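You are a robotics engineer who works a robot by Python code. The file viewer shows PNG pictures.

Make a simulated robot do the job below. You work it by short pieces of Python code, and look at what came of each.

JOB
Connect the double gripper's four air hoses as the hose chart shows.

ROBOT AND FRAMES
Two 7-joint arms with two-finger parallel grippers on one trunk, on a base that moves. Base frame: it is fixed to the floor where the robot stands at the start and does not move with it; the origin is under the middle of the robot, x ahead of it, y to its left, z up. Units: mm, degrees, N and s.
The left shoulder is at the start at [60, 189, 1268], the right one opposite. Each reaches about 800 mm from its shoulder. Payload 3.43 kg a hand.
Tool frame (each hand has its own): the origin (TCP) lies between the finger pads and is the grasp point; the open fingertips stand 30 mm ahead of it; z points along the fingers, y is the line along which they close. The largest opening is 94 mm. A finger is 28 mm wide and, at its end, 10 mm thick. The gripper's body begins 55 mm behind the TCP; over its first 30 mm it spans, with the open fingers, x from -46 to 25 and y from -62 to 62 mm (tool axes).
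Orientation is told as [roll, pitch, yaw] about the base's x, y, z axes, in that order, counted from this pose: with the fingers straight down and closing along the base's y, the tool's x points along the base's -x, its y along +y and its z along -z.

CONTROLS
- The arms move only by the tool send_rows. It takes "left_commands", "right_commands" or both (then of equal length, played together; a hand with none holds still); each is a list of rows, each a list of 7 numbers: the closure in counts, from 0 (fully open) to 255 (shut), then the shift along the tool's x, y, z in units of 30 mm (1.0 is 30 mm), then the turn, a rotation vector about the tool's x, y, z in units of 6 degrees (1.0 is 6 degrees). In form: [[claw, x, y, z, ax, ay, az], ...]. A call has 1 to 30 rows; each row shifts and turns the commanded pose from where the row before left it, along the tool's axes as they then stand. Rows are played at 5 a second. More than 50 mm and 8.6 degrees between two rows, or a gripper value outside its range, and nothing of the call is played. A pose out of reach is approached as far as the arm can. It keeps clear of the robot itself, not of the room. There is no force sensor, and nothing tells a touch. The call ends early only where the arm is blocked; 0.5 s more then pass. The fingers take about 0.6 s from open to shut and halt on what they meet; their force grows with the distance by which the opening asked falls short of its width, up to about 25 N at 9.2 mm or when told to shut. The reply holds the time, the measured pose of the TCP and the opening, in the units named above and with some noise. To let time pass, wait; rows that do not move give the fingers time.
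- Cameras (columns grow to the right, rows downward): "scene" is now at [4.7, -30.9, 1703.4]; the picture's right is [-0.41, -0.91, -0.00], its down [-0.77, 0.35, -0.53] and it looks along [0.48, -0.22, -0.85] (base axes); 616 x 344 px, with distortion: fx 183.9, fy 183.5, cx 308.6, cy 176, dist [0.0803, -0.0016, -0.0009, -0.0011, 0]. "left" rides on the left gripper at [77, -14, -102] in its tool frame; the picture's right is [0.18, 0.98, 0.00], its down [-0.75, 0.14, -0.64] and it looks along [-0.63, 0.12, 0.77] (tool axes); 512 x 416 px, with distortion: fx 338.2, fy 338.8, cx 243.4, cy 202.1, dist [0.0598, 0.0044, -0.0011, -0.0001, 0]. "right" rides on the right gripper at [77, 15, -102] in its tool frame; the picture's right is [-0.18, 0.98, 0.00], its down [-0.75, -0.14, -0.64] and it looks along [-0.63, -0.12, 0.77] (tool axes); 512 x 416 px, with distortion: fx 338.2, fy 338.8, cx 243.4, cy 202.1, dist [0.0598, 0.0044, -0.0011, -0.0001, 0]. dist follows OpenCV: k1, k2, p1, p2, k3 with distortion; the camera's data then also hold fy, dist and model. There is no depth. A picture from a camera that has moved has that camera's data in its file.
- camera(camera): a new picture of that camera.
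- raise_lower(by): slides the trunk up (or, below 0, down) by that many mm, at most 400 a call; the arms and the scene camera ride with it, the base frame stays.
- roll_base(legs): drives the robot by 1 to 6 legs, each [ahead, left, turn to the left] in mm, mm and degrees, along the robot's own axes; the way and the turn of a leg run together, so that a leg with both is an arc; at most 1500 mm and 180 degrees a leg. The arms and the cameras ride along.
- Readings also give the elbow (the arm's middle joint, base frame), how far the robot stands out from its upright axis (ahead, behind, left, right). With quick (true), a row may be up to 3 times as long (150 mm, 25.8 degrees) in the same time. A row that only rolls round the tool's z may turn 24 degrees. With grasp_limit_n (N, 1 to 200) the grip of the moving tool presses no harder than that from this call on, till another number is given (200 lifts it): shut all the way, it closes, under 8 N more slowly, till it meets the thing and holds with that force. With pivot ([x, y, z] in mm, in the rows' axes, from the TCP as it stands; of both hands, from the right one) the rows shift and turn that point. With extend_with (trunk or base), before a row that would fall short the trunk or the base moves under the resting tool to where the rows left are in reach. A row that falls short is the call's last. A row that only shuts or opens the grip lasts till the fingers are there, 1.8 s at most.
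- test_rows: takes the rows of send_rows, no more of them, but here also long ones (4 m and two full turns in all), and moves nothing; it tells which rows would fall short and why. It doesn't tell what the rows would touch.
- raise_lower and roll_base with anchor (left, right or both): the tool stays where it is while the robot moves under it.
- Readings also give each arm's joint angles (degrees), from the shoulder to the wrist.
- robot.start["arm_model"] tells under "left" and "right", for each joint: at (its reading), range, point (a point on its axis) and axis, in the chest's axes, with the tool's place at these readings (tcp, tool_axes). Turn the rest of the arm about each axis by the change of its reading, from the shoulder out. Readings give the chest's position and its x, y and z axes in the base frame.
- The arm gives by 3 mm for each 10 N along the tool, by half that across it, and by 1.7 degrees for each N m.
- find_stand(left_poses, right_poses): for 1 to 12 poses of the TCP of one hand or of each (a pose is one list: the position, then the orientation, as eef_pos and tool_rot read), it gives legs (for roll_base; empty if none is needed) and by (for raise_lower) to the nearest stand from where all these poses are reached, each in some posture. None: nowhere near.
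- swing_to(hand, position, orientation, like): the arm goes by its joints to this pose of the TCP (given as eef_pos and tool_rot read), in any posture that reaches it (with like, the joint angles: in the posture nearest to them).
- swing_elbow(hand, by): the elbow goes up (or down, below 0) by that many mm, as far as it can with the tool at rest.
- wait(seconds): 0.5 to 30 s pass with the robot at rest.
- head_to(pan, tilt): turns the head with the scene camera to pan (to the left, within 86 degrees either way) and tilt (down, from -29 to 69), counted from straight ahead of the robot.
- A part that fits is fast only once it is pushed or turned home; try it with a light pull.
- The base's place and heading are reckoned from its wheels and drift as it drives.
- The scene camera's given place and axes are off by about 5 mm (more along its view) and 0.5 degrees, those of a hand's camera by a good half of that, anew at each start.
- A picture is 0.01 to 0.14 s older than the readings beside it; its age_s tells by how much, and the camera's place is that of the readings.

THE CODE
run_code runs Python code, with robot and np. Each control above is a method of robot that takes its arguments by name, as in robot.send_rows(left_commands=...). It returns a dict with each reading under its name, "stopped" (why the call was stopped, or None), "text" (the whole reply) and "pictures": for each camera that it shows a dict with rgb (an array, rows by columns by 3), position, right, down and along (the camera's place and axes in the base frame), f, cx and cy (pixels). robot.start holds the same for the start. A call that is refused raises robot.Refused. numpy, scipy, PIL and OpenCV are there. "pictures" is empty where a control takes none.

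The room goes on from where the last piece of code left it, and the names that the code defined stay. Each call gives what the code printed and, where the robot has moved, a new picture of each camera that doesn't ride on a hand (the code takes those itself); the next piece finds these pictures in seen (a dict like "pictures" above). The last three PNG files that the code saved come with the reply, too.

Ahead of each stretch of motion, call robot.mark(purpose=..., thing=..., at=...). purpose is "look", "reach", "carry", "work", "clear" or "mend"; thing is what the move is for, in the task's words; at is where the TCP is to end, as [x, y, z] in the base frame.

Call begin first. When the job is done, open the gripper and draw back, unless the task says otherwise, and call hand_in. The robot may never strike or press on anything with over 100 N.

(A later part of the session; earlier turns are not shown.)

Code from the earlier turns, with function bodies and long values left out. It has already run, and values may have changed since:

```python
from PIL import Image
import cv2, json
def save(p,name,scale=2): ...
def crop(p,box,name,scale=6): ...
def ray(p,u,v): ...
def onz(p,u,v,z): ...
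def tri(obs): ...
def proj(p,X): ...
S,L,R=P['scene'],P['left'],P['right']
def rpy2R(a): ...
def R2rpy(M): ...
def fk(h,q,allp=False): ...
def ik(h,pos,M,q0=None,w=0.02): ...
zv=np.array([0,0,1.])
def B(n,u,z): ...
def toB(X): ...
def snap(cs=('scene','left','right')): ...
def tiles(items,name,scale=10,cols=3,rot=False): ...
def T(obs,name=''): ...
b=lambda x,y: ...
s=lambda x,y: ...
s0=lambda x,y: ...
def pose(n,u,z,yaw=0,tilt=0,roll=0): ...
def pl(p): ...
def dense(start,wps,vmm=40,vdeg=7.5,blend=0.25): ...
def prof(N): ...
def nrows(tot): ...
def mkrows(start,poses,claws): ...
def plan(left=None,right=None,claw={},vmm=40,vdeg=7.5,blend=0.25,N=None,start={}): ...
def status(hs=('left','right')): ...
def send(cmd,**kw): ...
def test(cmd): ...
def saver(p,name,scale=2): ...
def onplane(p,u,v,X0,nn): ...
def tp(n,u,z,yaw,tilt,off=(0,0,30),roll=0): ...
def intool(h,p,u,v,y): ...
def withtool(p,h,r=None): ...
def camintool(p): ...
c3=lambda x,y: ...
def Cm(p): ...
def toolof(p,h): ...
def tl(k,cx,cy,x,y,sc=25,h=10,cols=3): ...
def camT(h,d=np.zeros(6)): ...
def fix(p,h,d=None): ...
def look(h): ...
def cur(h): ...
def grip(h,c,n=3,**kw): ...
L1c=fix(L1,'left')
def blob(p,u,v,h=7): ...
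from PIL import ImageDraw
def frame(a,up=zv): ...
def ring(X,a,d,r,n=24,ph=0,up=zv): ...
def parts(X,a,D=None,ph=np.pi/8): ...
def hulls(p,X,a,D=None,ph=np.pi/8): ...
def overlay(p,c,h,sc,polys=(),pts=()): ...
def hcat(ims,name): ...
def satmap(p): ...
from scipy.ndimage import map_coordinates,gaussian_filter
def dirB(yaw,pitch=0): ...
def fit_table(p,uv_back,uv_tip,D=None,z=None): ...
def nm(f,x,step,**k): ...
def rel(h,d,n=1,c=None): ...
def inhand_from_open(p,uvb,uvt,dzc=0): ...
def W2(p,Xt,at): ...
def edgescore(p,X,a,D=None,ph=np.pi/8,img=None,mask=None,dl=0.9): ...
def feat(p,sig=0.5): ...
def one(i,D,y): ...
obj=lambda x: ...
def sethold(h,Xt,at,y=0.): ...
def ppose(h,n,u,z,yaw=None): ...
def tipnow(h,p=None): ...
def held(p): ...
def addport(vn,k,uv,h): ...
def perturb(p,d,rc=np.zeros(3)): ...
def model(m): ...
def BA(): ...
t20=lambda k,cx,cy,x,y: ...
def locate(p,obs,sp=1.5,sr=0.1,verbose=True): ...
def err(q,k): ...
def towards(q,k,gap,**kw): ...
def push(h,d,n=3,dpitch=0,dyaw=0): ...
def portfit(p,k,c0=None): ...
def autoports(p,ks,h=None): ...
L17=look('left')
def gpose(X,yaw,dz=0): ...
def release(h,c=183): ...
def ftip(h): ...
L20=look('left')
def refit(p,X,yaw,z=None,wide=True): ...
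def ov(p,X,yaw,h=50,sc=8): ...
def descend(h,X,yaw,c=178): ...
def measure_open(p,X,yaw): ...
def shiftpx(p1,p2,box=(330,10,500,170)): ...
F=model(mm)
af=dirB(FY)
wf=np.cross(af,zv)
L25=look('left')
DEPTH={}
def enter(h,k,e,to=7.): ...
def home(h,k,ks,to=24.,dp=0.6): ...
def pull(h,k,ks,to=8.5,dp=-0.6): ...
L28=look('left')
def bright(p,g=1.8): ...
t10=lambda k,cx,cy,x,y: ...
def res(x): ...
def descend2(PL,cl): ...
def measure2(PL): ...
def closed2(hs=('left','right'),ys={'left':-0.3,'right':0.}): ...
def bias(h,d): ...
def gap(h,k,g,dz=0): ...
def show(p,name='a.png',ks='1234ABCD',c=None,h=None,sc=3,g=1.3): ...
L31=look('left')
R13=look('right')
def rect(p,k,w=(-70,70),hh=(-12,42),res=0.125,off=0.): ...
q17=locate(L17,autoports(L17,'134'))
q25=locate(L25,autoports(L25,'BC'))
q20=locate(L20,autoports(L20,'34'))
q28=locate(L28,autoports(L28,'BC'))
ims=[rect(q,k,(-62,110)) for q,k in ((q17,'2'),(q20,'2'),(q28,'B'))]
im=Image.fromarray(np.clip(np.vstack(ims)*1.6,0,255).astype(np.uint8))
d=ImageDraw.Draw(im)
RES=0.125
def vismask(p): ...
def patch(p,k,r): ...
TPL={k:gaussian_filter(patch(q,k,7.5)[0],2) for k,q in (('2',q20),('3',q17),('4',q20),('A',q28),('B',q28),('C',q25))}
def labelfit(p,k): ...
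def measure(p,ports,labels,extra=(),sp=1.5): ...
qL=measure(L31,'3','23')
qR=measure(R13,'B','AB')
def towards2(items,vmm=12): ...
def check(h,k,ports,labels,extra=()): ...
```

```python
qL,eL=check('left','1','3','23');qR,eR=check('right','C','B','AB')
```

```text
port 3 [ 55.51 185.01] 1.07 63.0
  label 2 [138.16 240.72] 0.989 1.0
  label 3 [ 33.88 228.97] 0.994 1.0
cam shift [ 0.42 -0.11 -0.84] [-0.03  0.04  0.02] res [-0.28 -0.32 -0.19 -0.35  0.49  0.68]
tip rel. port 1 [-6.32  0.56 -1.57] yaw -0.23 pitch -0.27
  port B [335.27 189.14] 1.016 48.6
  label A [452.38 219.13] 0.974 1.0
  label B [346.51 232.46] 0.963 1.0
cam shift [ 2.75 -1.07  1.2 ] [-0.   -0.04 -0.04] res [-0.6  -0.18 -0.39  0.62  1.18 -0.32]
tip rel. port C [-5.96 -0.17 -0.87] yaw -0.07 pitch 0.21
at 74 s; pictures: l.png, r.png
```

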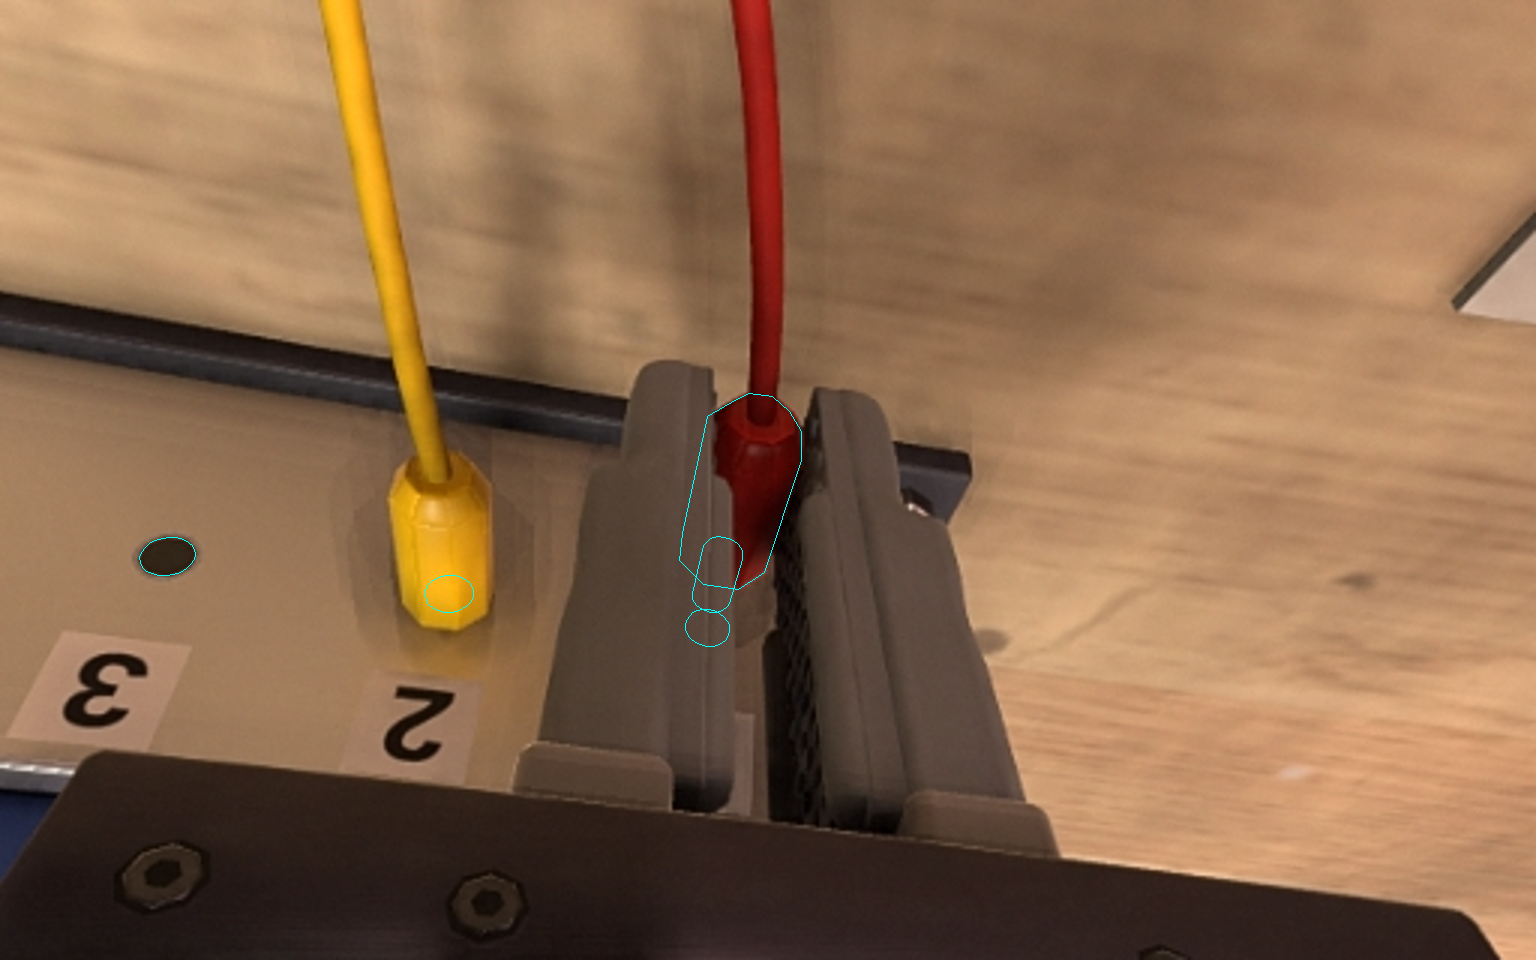

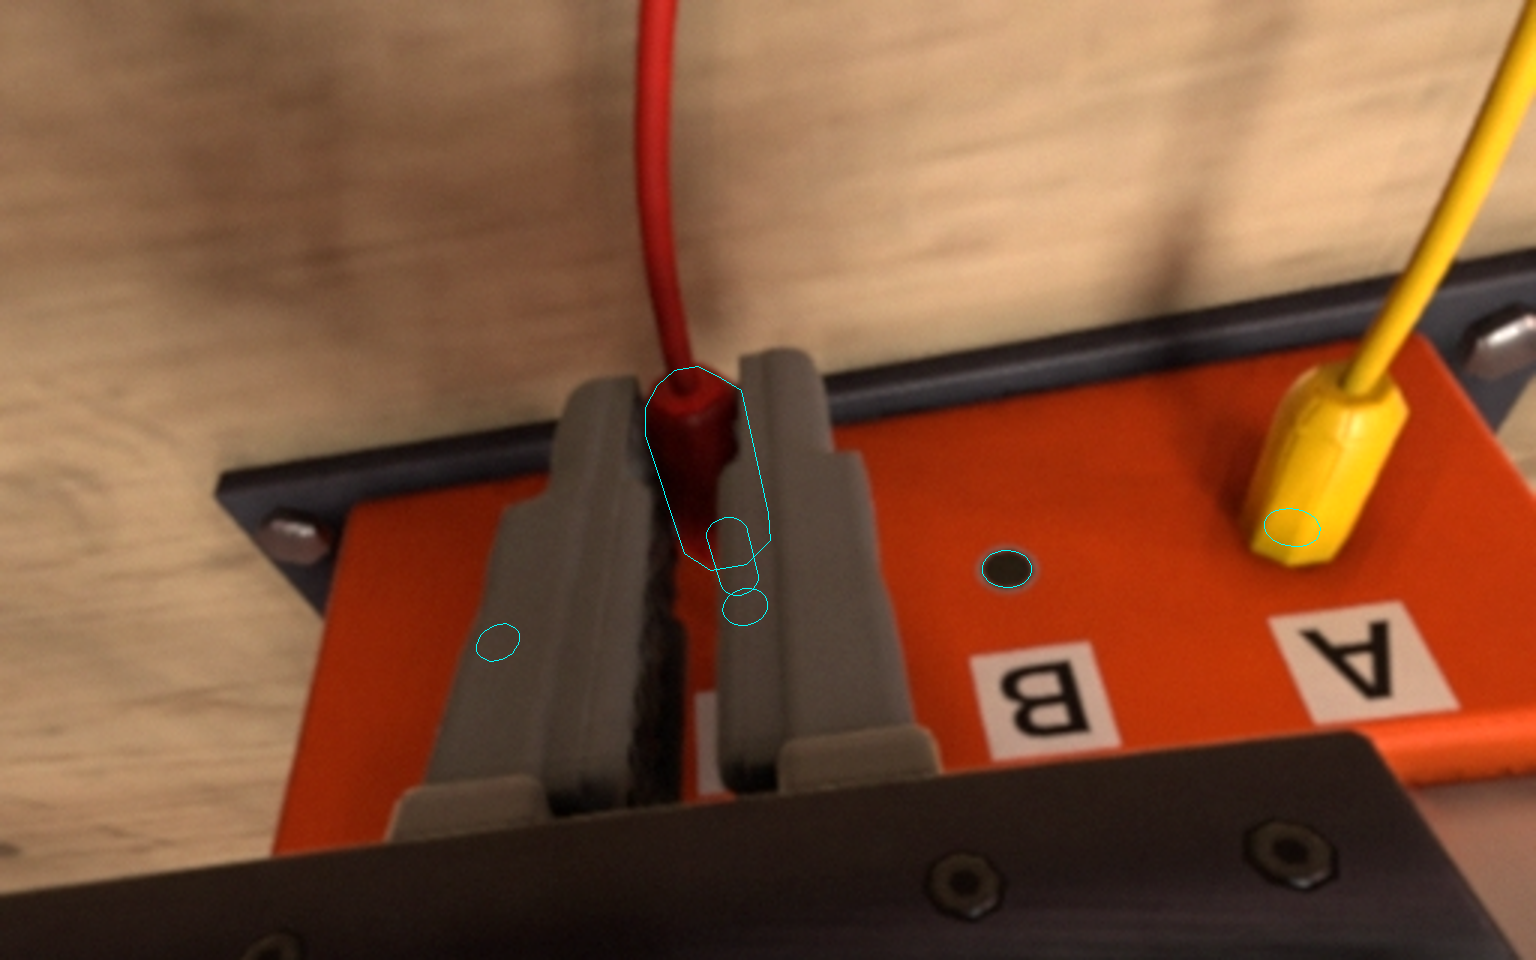

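```python
def home(h,k,ports,labels,to=24.,dp=0.6):
    send({h+'_commands':push(h,af*(to-DEPTH[h]),5,dpitch=dp)});DEPTH[h]=to
    return check(h,k,ports,labels)
def pull(h,k,ports,labels,to=8.5,dp=-0.6):
    send({h+'_commands':push(h,af*(to-DEPTH[h]),3,dpitch=dp)});DEPTH[h]=to
    return check(h,k,ports,labels)
def insert(h,k,e,ports,labels):
    enter(h,k,e);q,e=check(h,k,ports,labels)
    if e[0]<3.2 or abs(e[1])>1.3 or abs(e[2])>1.3: print('NOT ENTERED');return q,e
    q,e=home(h,k,ports,labels)
    if e[0]<12.0: print('NOT HOME');return q,e
    return pull(h,k,ports,labels)
THING="red air hose plug into valve port 1"
qL,eL=insert('left','1',eL,'3','23')
```

```text
left [639.19  -7.22 926.64] rpy [  0.42 -13.59  -0.71] open 12.7 q [5.3, 75.6, -15.6, 89.2, 4.0, 17.2, -9.8]
t 75.1 stopped None chest [  55.78  225.61 1252.7 ]
  port 3 [ 49.67 167.07] 1.07 62.4
  label 2 [136.78 224.71] 0.987 1.0
  label 3 [ 26.35 211.28] 0.994 0.98
cam shift [ 0.58 -0.61  0.03] [-0.05  0.03  0.05] res [-0.1  -0.37 -0.12 -0.61  0.24  1.02]
tip rel. port 1 [4.67 0.38 0.15] yaw -0.11 pitch -0.71
left [648.62  -7.38 926.62] rpy [  0.11 -13.22  -0.54] open 12.8 q [5.3, 78.0, -16.2, 84.2, 3.8, 21.0, -9.3]
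t 76.4 stopped None chest [  53.6   224.23 1251.8 ]
  port 3 [ 43.64 153.44] 1.06 56.4
  label 2 [134.73 213.58] 0.989 1.0
  label 3 [ 18.09 198.32] 0.993 0.85
cam shift [ 0.21 -0.41 -0.33] [-0.02  0.03  0.04] res [ 0.16 -0.34 -0.16 -0.52 -0.02  0.87]
tip rel. port 1 [13.56  0.39 -0.47] yaw -0.03 pitch -1.09
left [647.22  -8.34 926.12] rpy [  0.35 -14.51  -0.65] open 12.7 q [5.2, 75.6, -15.2, 88.5, 4.3, 16.4, -9.7]
t 77.4 stopped None chest [  60.7   223.37 1251.8 ]
  port 3 [ 43.33 154.5 ] 1.073 54.3
  label 2 [134.98 215.34] 0.987 1.0
  label 3 [ 18.38 200.53] 0.993 0.85
cam shift [ 1.03  0.64 -0.67] [-0.05  0.03  0.04] res [ 0.02 -0.13 -0.2  -0.73  0.13  0.83]
tip rel. port 1 [13.58  0.46 -0.45] yaw -0.07 pitch 0.21
at 77 s; pictures: scene, l.png
```

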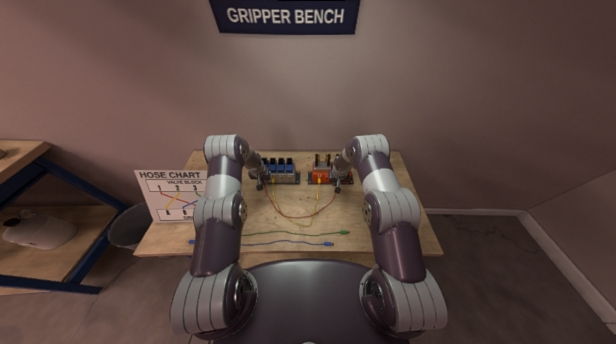

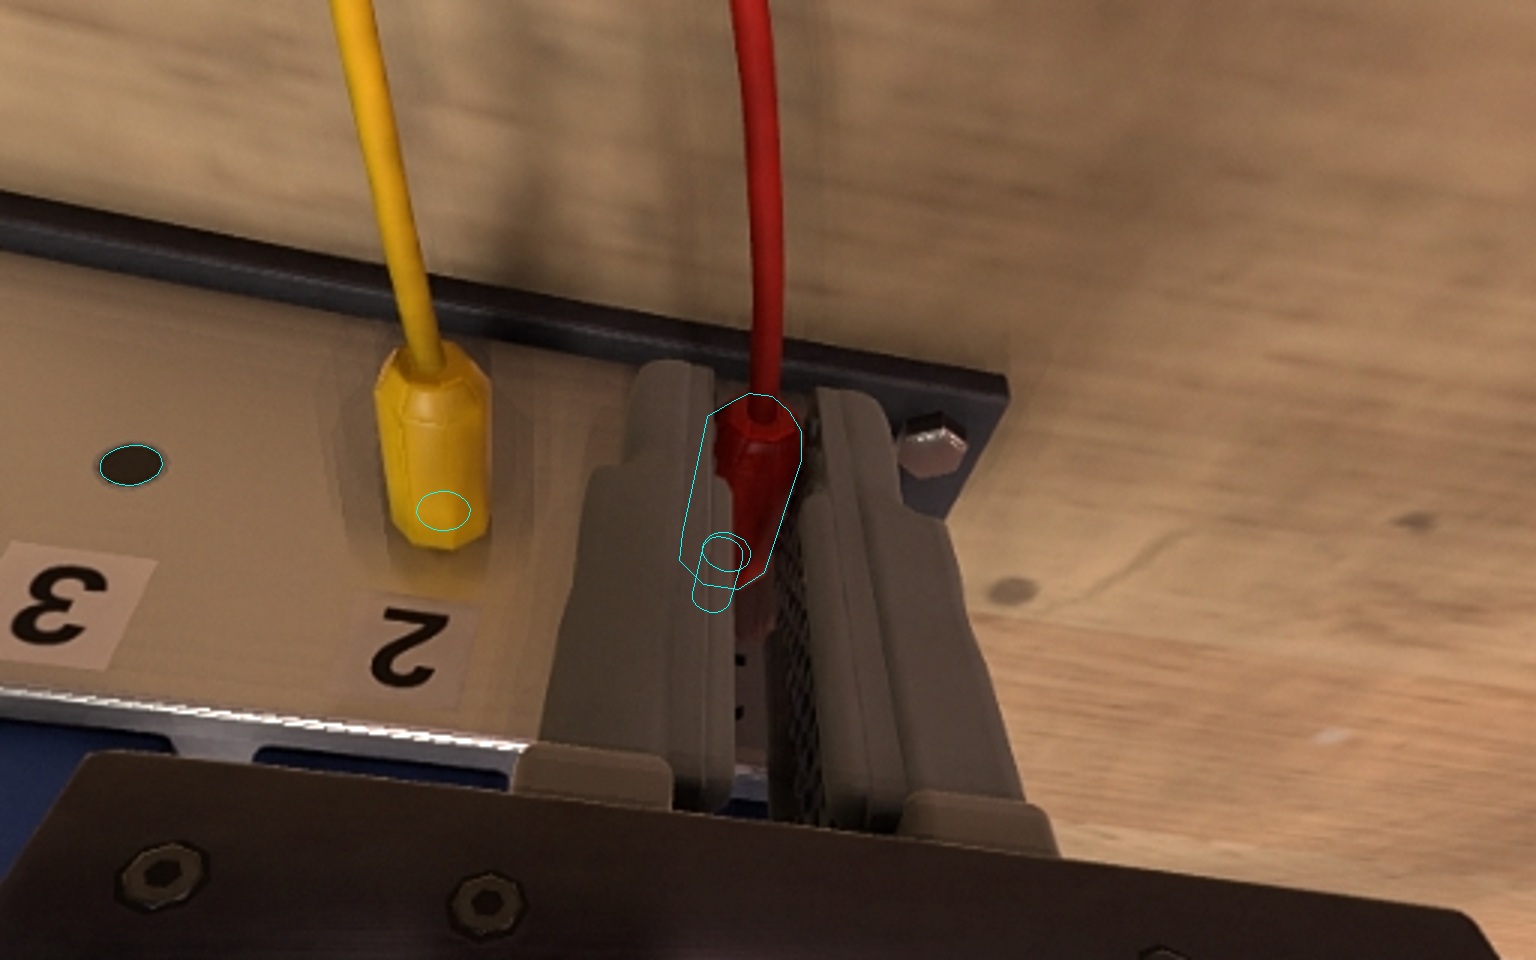

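```python
robot.mark(purpose="clear",thing="red air hose plug",at=[float(x) for x in cur('left')[0]])
send({'left_commands':release('left',186)})
Lrel=look('left');save(Lrel,'a.png',2)
qR,eR=check('right','C','B','AB')
```

```text
left [642.57  -5.35 926.81] rpy [  0.38 -13.93  -0.45] open 25.9 q [5.1, 75.4, -15.1, 88.7, 4.1, 16.9, -9.4]
t 78.3 stopped None chest [  58.64  225.19 1252.8 ]
  port B [335.3  189.24] 1.011 50.2
  label A [452.55 219.31] 0.974 1.0
  label B [346.53 232.64] 0.963 1.0
cam shift [ 2.87 -1.11  1.15] [-0.01 -0.04 -0.04] res [-0.63 -0.11 -0.39  0.58  1.22 -0.37]
tip rel. port C [-5.84 -0.19 -1.02] yaw -0.06 pitch 0.21
at 78 s; pictures: scene, a.png, r.png
```

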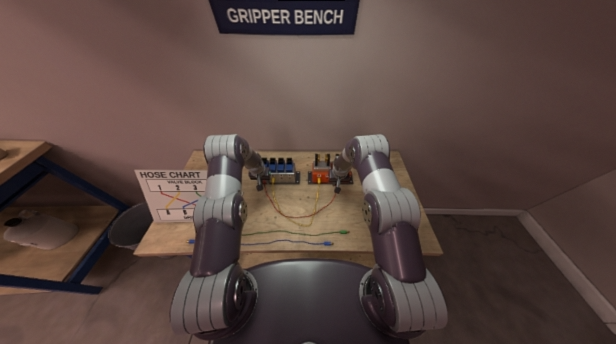

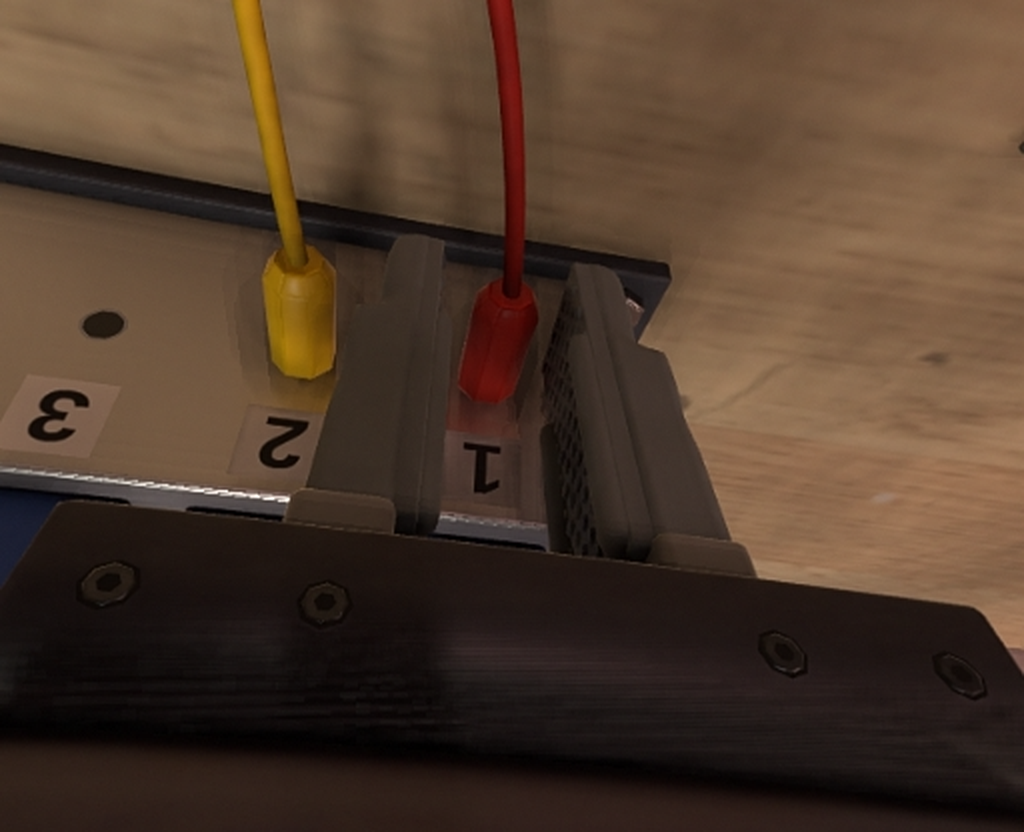

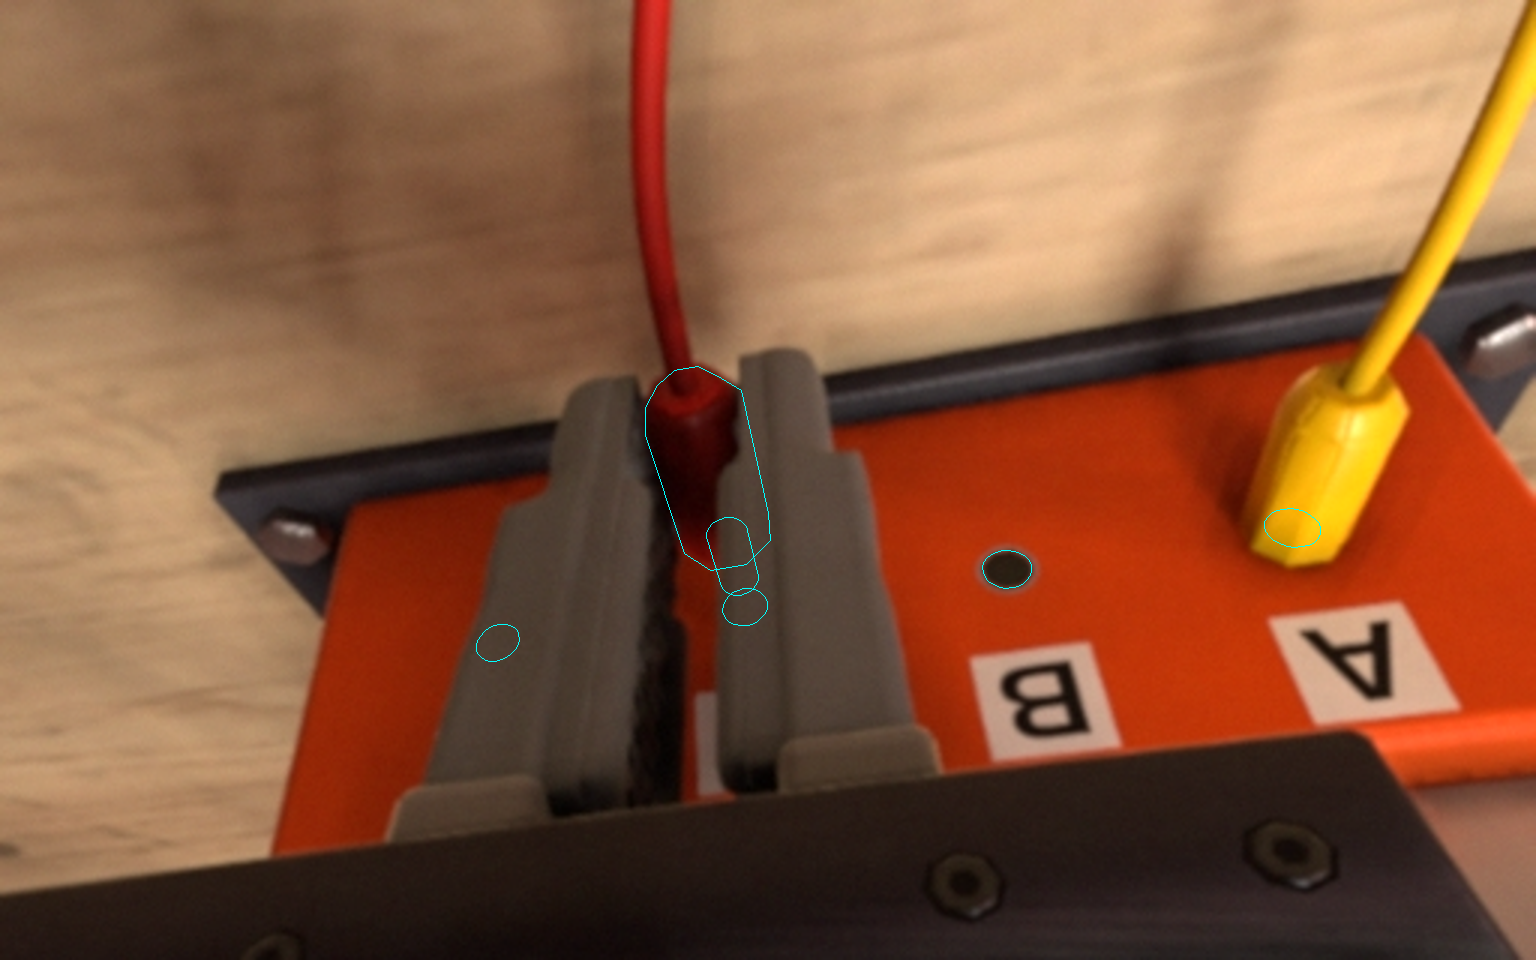

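```python
THING="red air hose plug into gripper port C"
qR,eR=insert('right','C',eR+[0,0,0.25],'B','AB')
```

```text
right [638.7  370.81 925.12] rpy [  0.05 -13.65  -0.52] open 12.7 q [-5.4, 63.6, 9.2, 75.1, -4.4, 18.4, 9.9]
t 79.6 stopped None chest [  56.83  224.74 1251.6 ]
  port B [335.74 171.04] 1.009 47.6
  label A [460.51 199.88] 0.975 1.0
  label B [347.54 214.99] 0.957 1.0
cam shift [ 2.56 -1.41  1.05] [-0.05 -0.02 -0.02] res [-1.01 -0.02 -0.34  0.36  1.6  -0.25]
tip rel. port C [ 6.18 -0.22  0.51] yaw -0.08 pitch -0.07
right [647.7  369.58 926.25] rpy [ -0.37 -13.26  -0.38] open 12.7 q [-5.5, 66.2, 7.7, 71.3, -4.6, 21.8, 9.9]
t 81.0 stopped None chest [  53.71  225.05 1252.8 ]
  port B [336.56 162.01] 1.008 52.1
  label A [467.09 190.95] 0.976 1.0
  label B [348.56 206.56] 0.949 1.0
cam shift [ 0.74 -0.39 -0.05] [-0.03  0.02 -0.04] res [-0.98 -0.29 -0.25  0.47  1.4  -0.16]
tip rel. port C [13.1  -0.27  0.19] yaw -0.06 pitch -0.51
right [647.02 370.88 926.16] rpy [ -0.39 -14.41  -0.38] open 12.7 q [-5.5, 63.8, 9.3, 74.3, -5.9, 18.1, 11.3]
t 81.9 stopped None chest [  59.94  225.2  1252.1 ]
  port B [336.6  162.36] 1.014 50.1
  label A [466.69 192.13] 0.976 1.0
  label B [348.54 207.65] 0.951 1.0
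cam shift [ 0.81 -1.62 -0.49] [-0.01  0.02 -0.03] res [-0.88 -0.31 -0.31  0.53  1.41 -0.22]
tip rel. port C [12.99 -0.26  0.34] yaw -0.05 pitch 0.64
at 82 s; pictures: scene, r.png
```

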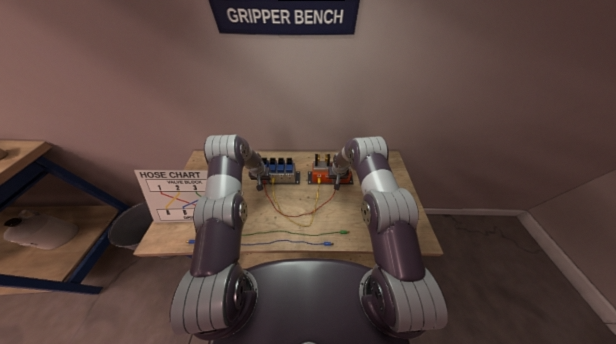

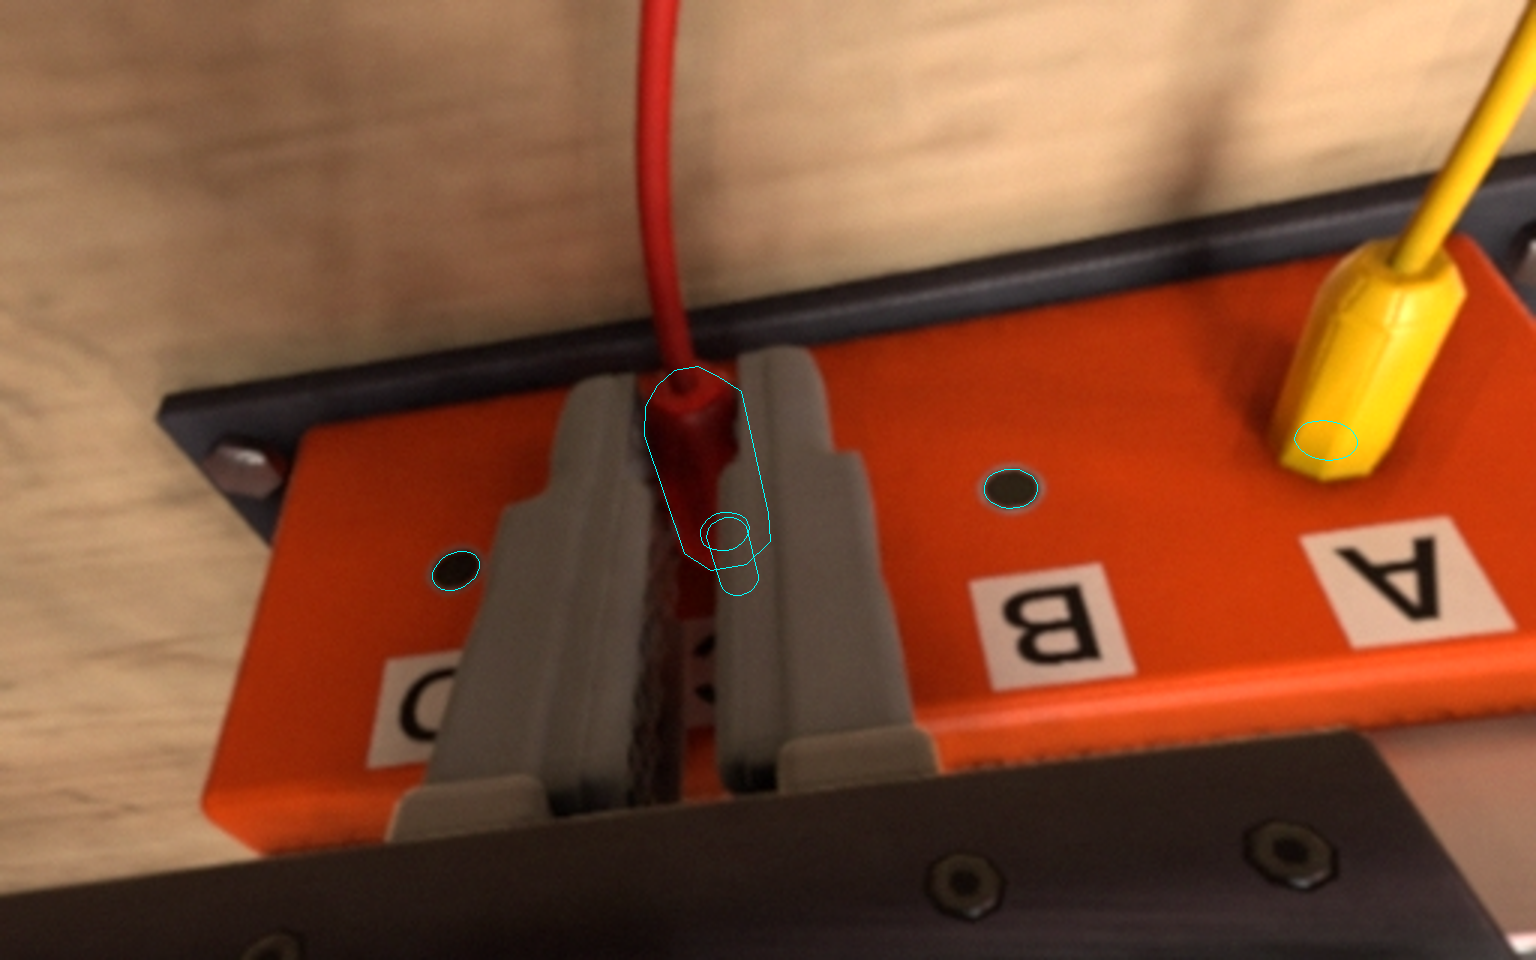

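```python
robot.mark(purpose="clear",thing="red air hose plug",at=[float(x) for x in cur('right')[0]])
send({'right_commands':release('right',186)})
Rrel=look('right');save(bright(Rrel,1.5),'r.png',2)
S11=snap(('scene',))['scene'];crop(S11,(170,150,410,270),'a.png',8)
print(fit_table(fix(L,'left'),(273,120),(296,134)),fit_table(fix(L,'left'),(326,130),(346,142)))
print(fit_table(fix(R,'right'),(234,122),(206,117)),fit_table(fix(R,'right'),(294,100),(266,93)))
print(fit_table(L1c,(103,25),(66,16.5)))
```

```text
right [644.03 369.8  925.14] rpy [ -0.38 -14.    -0.32] open 25.9 q [-5.6, 64.0, 9.2, 74.2, -5.6, 18.7, 11.0]
t 82.6 stopped None chest [  57.87  224.64 1252.8 ]
(array([ 391.25, -216.8 ,  857.3 ]), np.float64(86.50922594644295)) (array([ 358.72, -294.31,  857.3 ]), np.float64(84.80012449278462))
(array([383.01, 401.92, 857.3 ]), np.float64(-91.1968566267819)) (array([329.18, 323.85, 857.3 ]), np.float64(-99.90191435622503))
(array([387.89, 399.83, 857.3 ]), np.float64(-89.92724112387626))
at 83 s; pictures: scene, r.png, a.png
```

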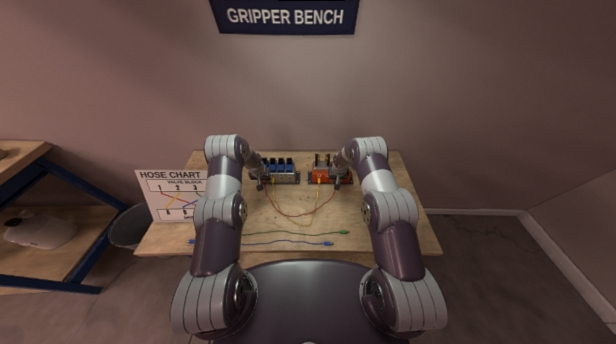

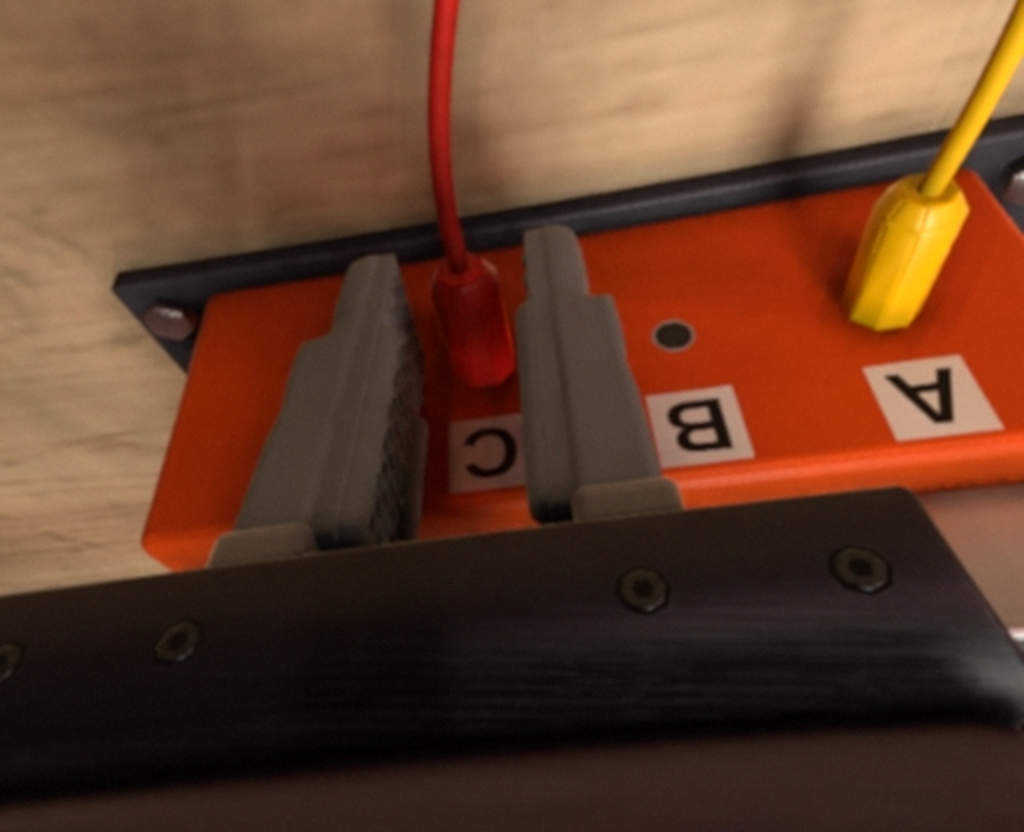

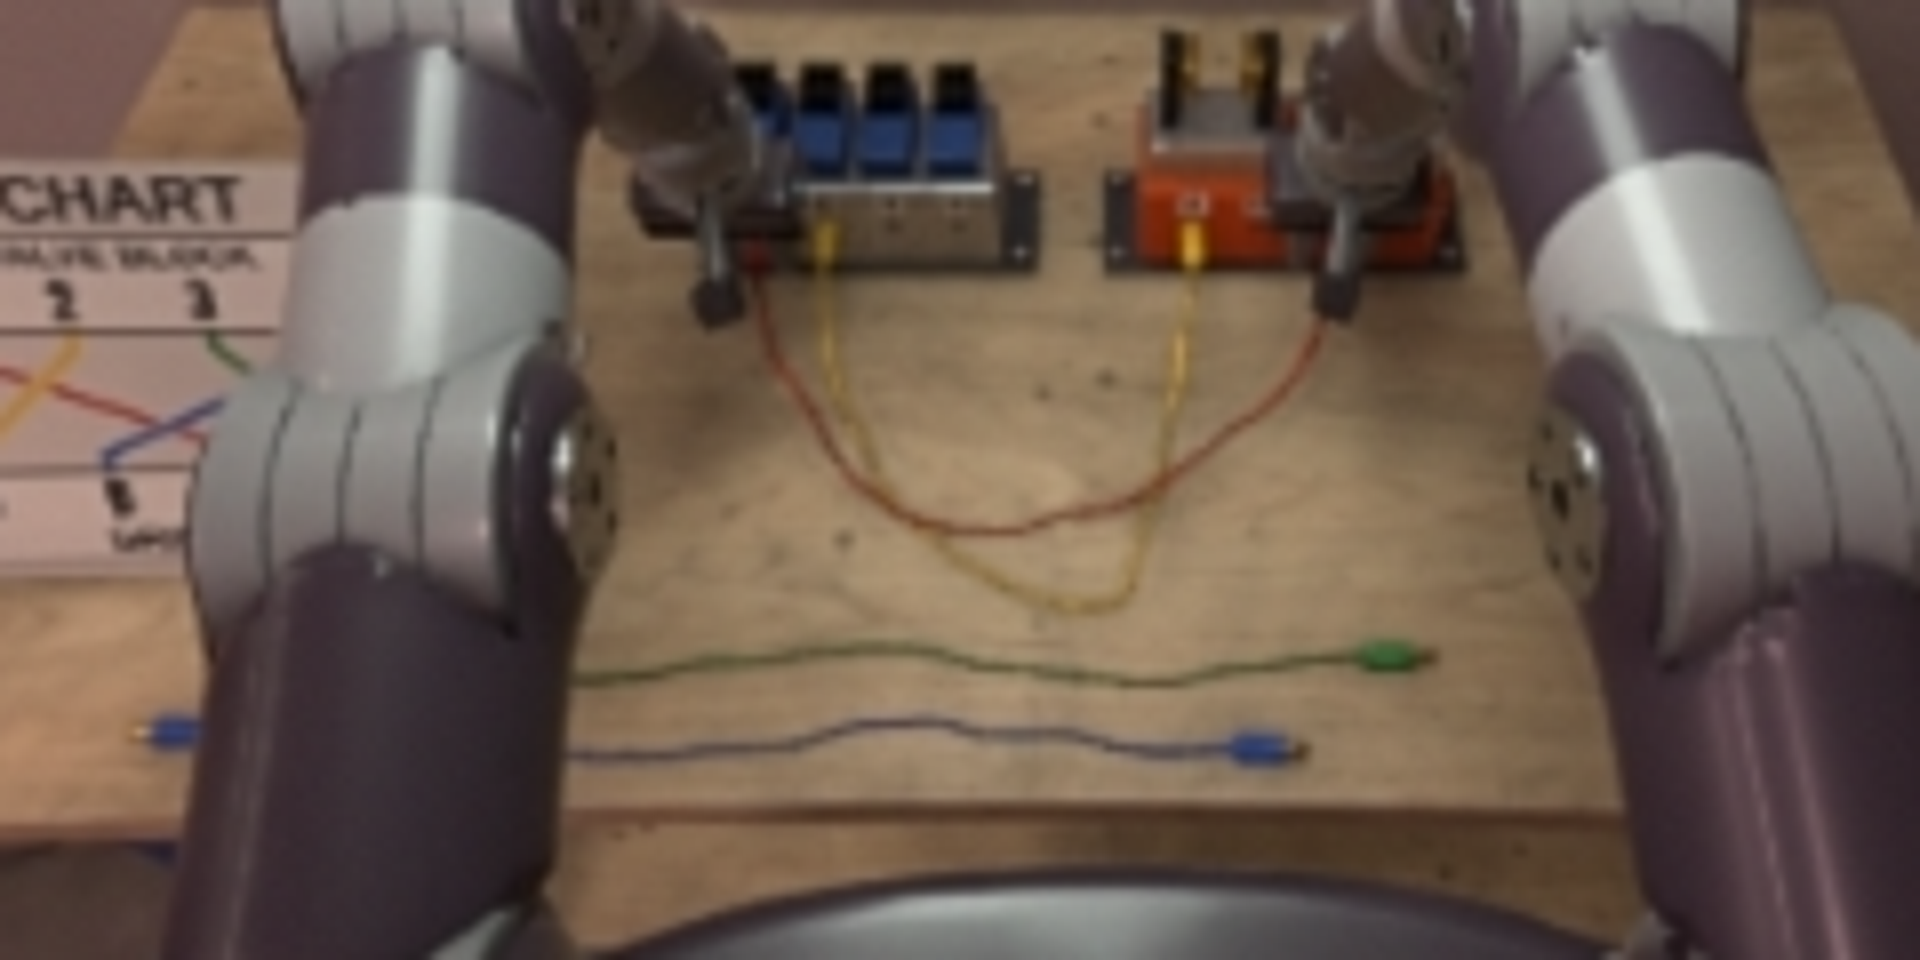

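```python
XL,yL=np.array([392,-216,857.3]),87.;XR,yR=np.array([388,400,857.3]),-90.
fL,fR=ftip('left'),ftip('right')
WL=[tp(fL[0]-8,fL[1],fL[2]+42,0,14),tp(460,-20,955,45,14),tp(390,-120,940,80,14),gpose(XL,yL,45)]
WR=[tp(fR[0]-8,fR[1],fR[2]+42,0,14),tp(480,385,955,-50,14),gpose(XR,yR,45)]
THING="green air hose's two plugs"
robot.mark(purpose="reach",thing=THING,at=[float(x) for x in gpose(XL,yL)[0]])
cmd=plan(left=WL,right=WR,claw={'left':186,'right':186},vmm=36,blend=.15)
for h in ('left','right'):
    for rw in cmd[h+'_commands'][5:]: rw[0]=170.
test(cmd);send(cmd)
```

```text
16 rows: every row is in reach
left [ 393.73 -194.83  923.61] rpy [  0.11 -13.62  86.6 ] open 31.7 q [33.8, 27.9, 58.9, 80.0, -66.5, 11.7, 118.1]
right [384.99 375.82 927.68] rpy [  0.14 -13.98 -90.21] open 31.7 q [-18.1, 15.6, 72.2, 82.2, -43.9, 19.4, 150.9]
t 86.3 stopped None chest [  55.27  224.63 1262.3 ]
at 86 s; pictures: scene
```

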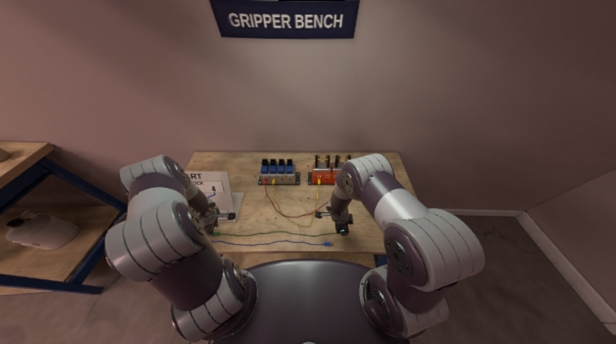

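```python
def prefit(PL):
    ims=[];full=[];out={}
    for h in PL:
        p=look(h);z=857.6 if h=='left' else 856.0
        X,y=refit(p,*PL[h],z=z);X,y=refit(p,X,y,z=z);out[h]=(X,y);print(h,X,round(y,1));ims.append(ov(bright(p,1.4),X,y));full.append(Image.fromarray(np.asarray(p['rgb']).astype(np.uint8)).resize((896,728),Image.BICUBIC));PRE[h]=p
    hcat(ims,'a.png');hcat(full,'b.png');return out
PRE={}
PL=prefit({'left':(XL,yL),'right':(XR,yR)})
```

```text
left [ 391.8  -219.99  857.6 ] 87.7
right [387.77 401.05 856.  ] -90.1
at 86 s; pictures: a.png, b.png
```

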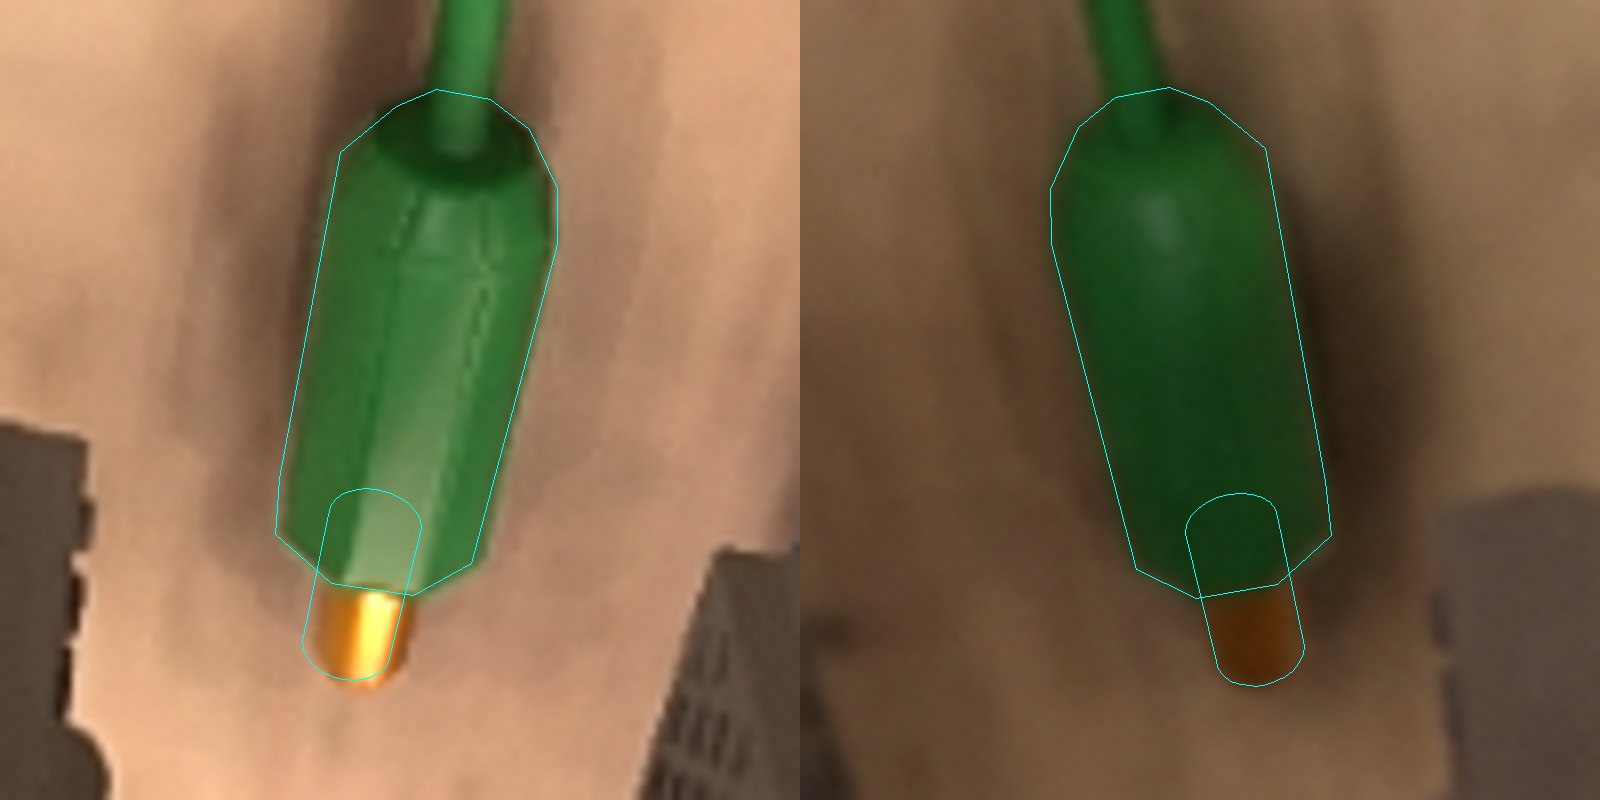

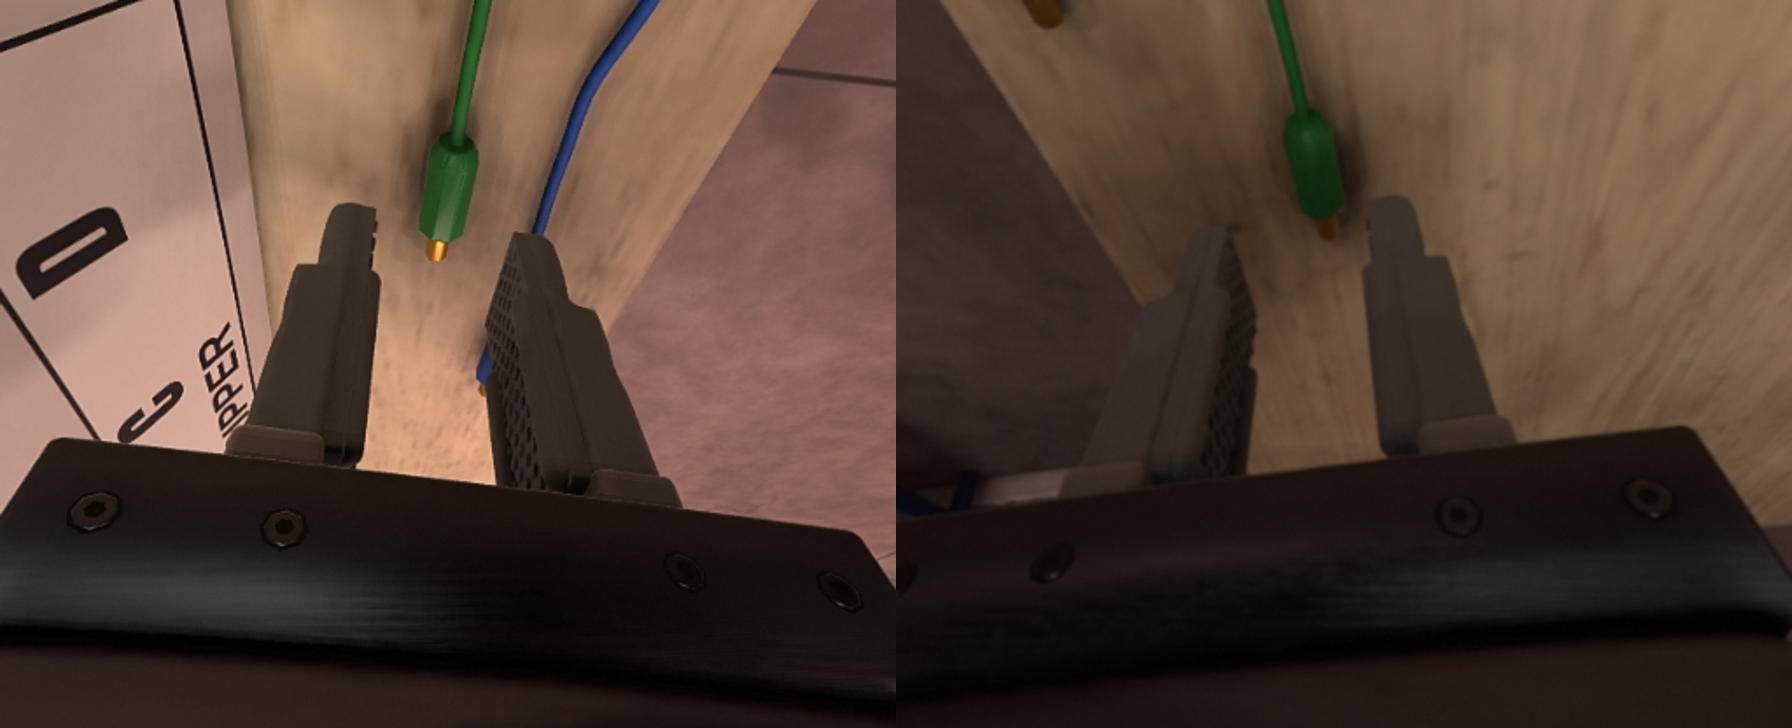

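```python
def feat(p,sig=0.5):
    g=np.asarray(p['rgb']).astype(float)/100;m=g@[.3,.59,.11];k=1/np.sqrt(gaussian_filter(m,2)+.15)
    return [gaussian_filter(x*k,sig) for x in (1.3*(g[...,0]-m),1.3*(g[...,1]-m),1.3*(g[...,2]-m),.7*m)]
PL=prefit({'left':(PL['left'][0]+[-.6,0,0],90.),'right':PL['right']})
DZ={'left':-1.3,'right':-2.8}
def descend2(PL,cl):
    robot.mark(purpose="reach",thing=THING,at=[float(x) for x in gpose(*list(PL.values())[0])[0]])
    for h in PL:print('target',h,toB(gpose(*PL[h],DZ[h])[0]))
    send(plan(**{h:[gpose(*PL[h],18),gpose(*PL[h],DZ[h])] for h in PL},vmm=20,blend=.1,claw=cl))
descend2(PL,{'left':181,'right':180})
```

```text
left [ 391.23 -220.18  857.6 ] 89.4
right [387.76 401.17 856.  ] -90.0
target left [ 390.97 -196.42  881.7 ]
target right [387.75 377.42 880.2 ]
left [ 389.86 -197.39  884.89] rpy [ -0.21 -13.94  89.34] open 26.6 q [34.0, 32.0, 66.6, 68.8, -69.2, 11.9, 123.2]
right [389.84 376.52 882.06] rpy [ -0.12 -13.59 -89.65] open 27.6 q [-17.5, 24.2, 76.2, 71.4, -47.5, 17.7, 153.6]
t 88.0 stopped None chest [  55.6   223.84 1262.8 ]
at 88 s; pictures: scene, a.png, b.png
```

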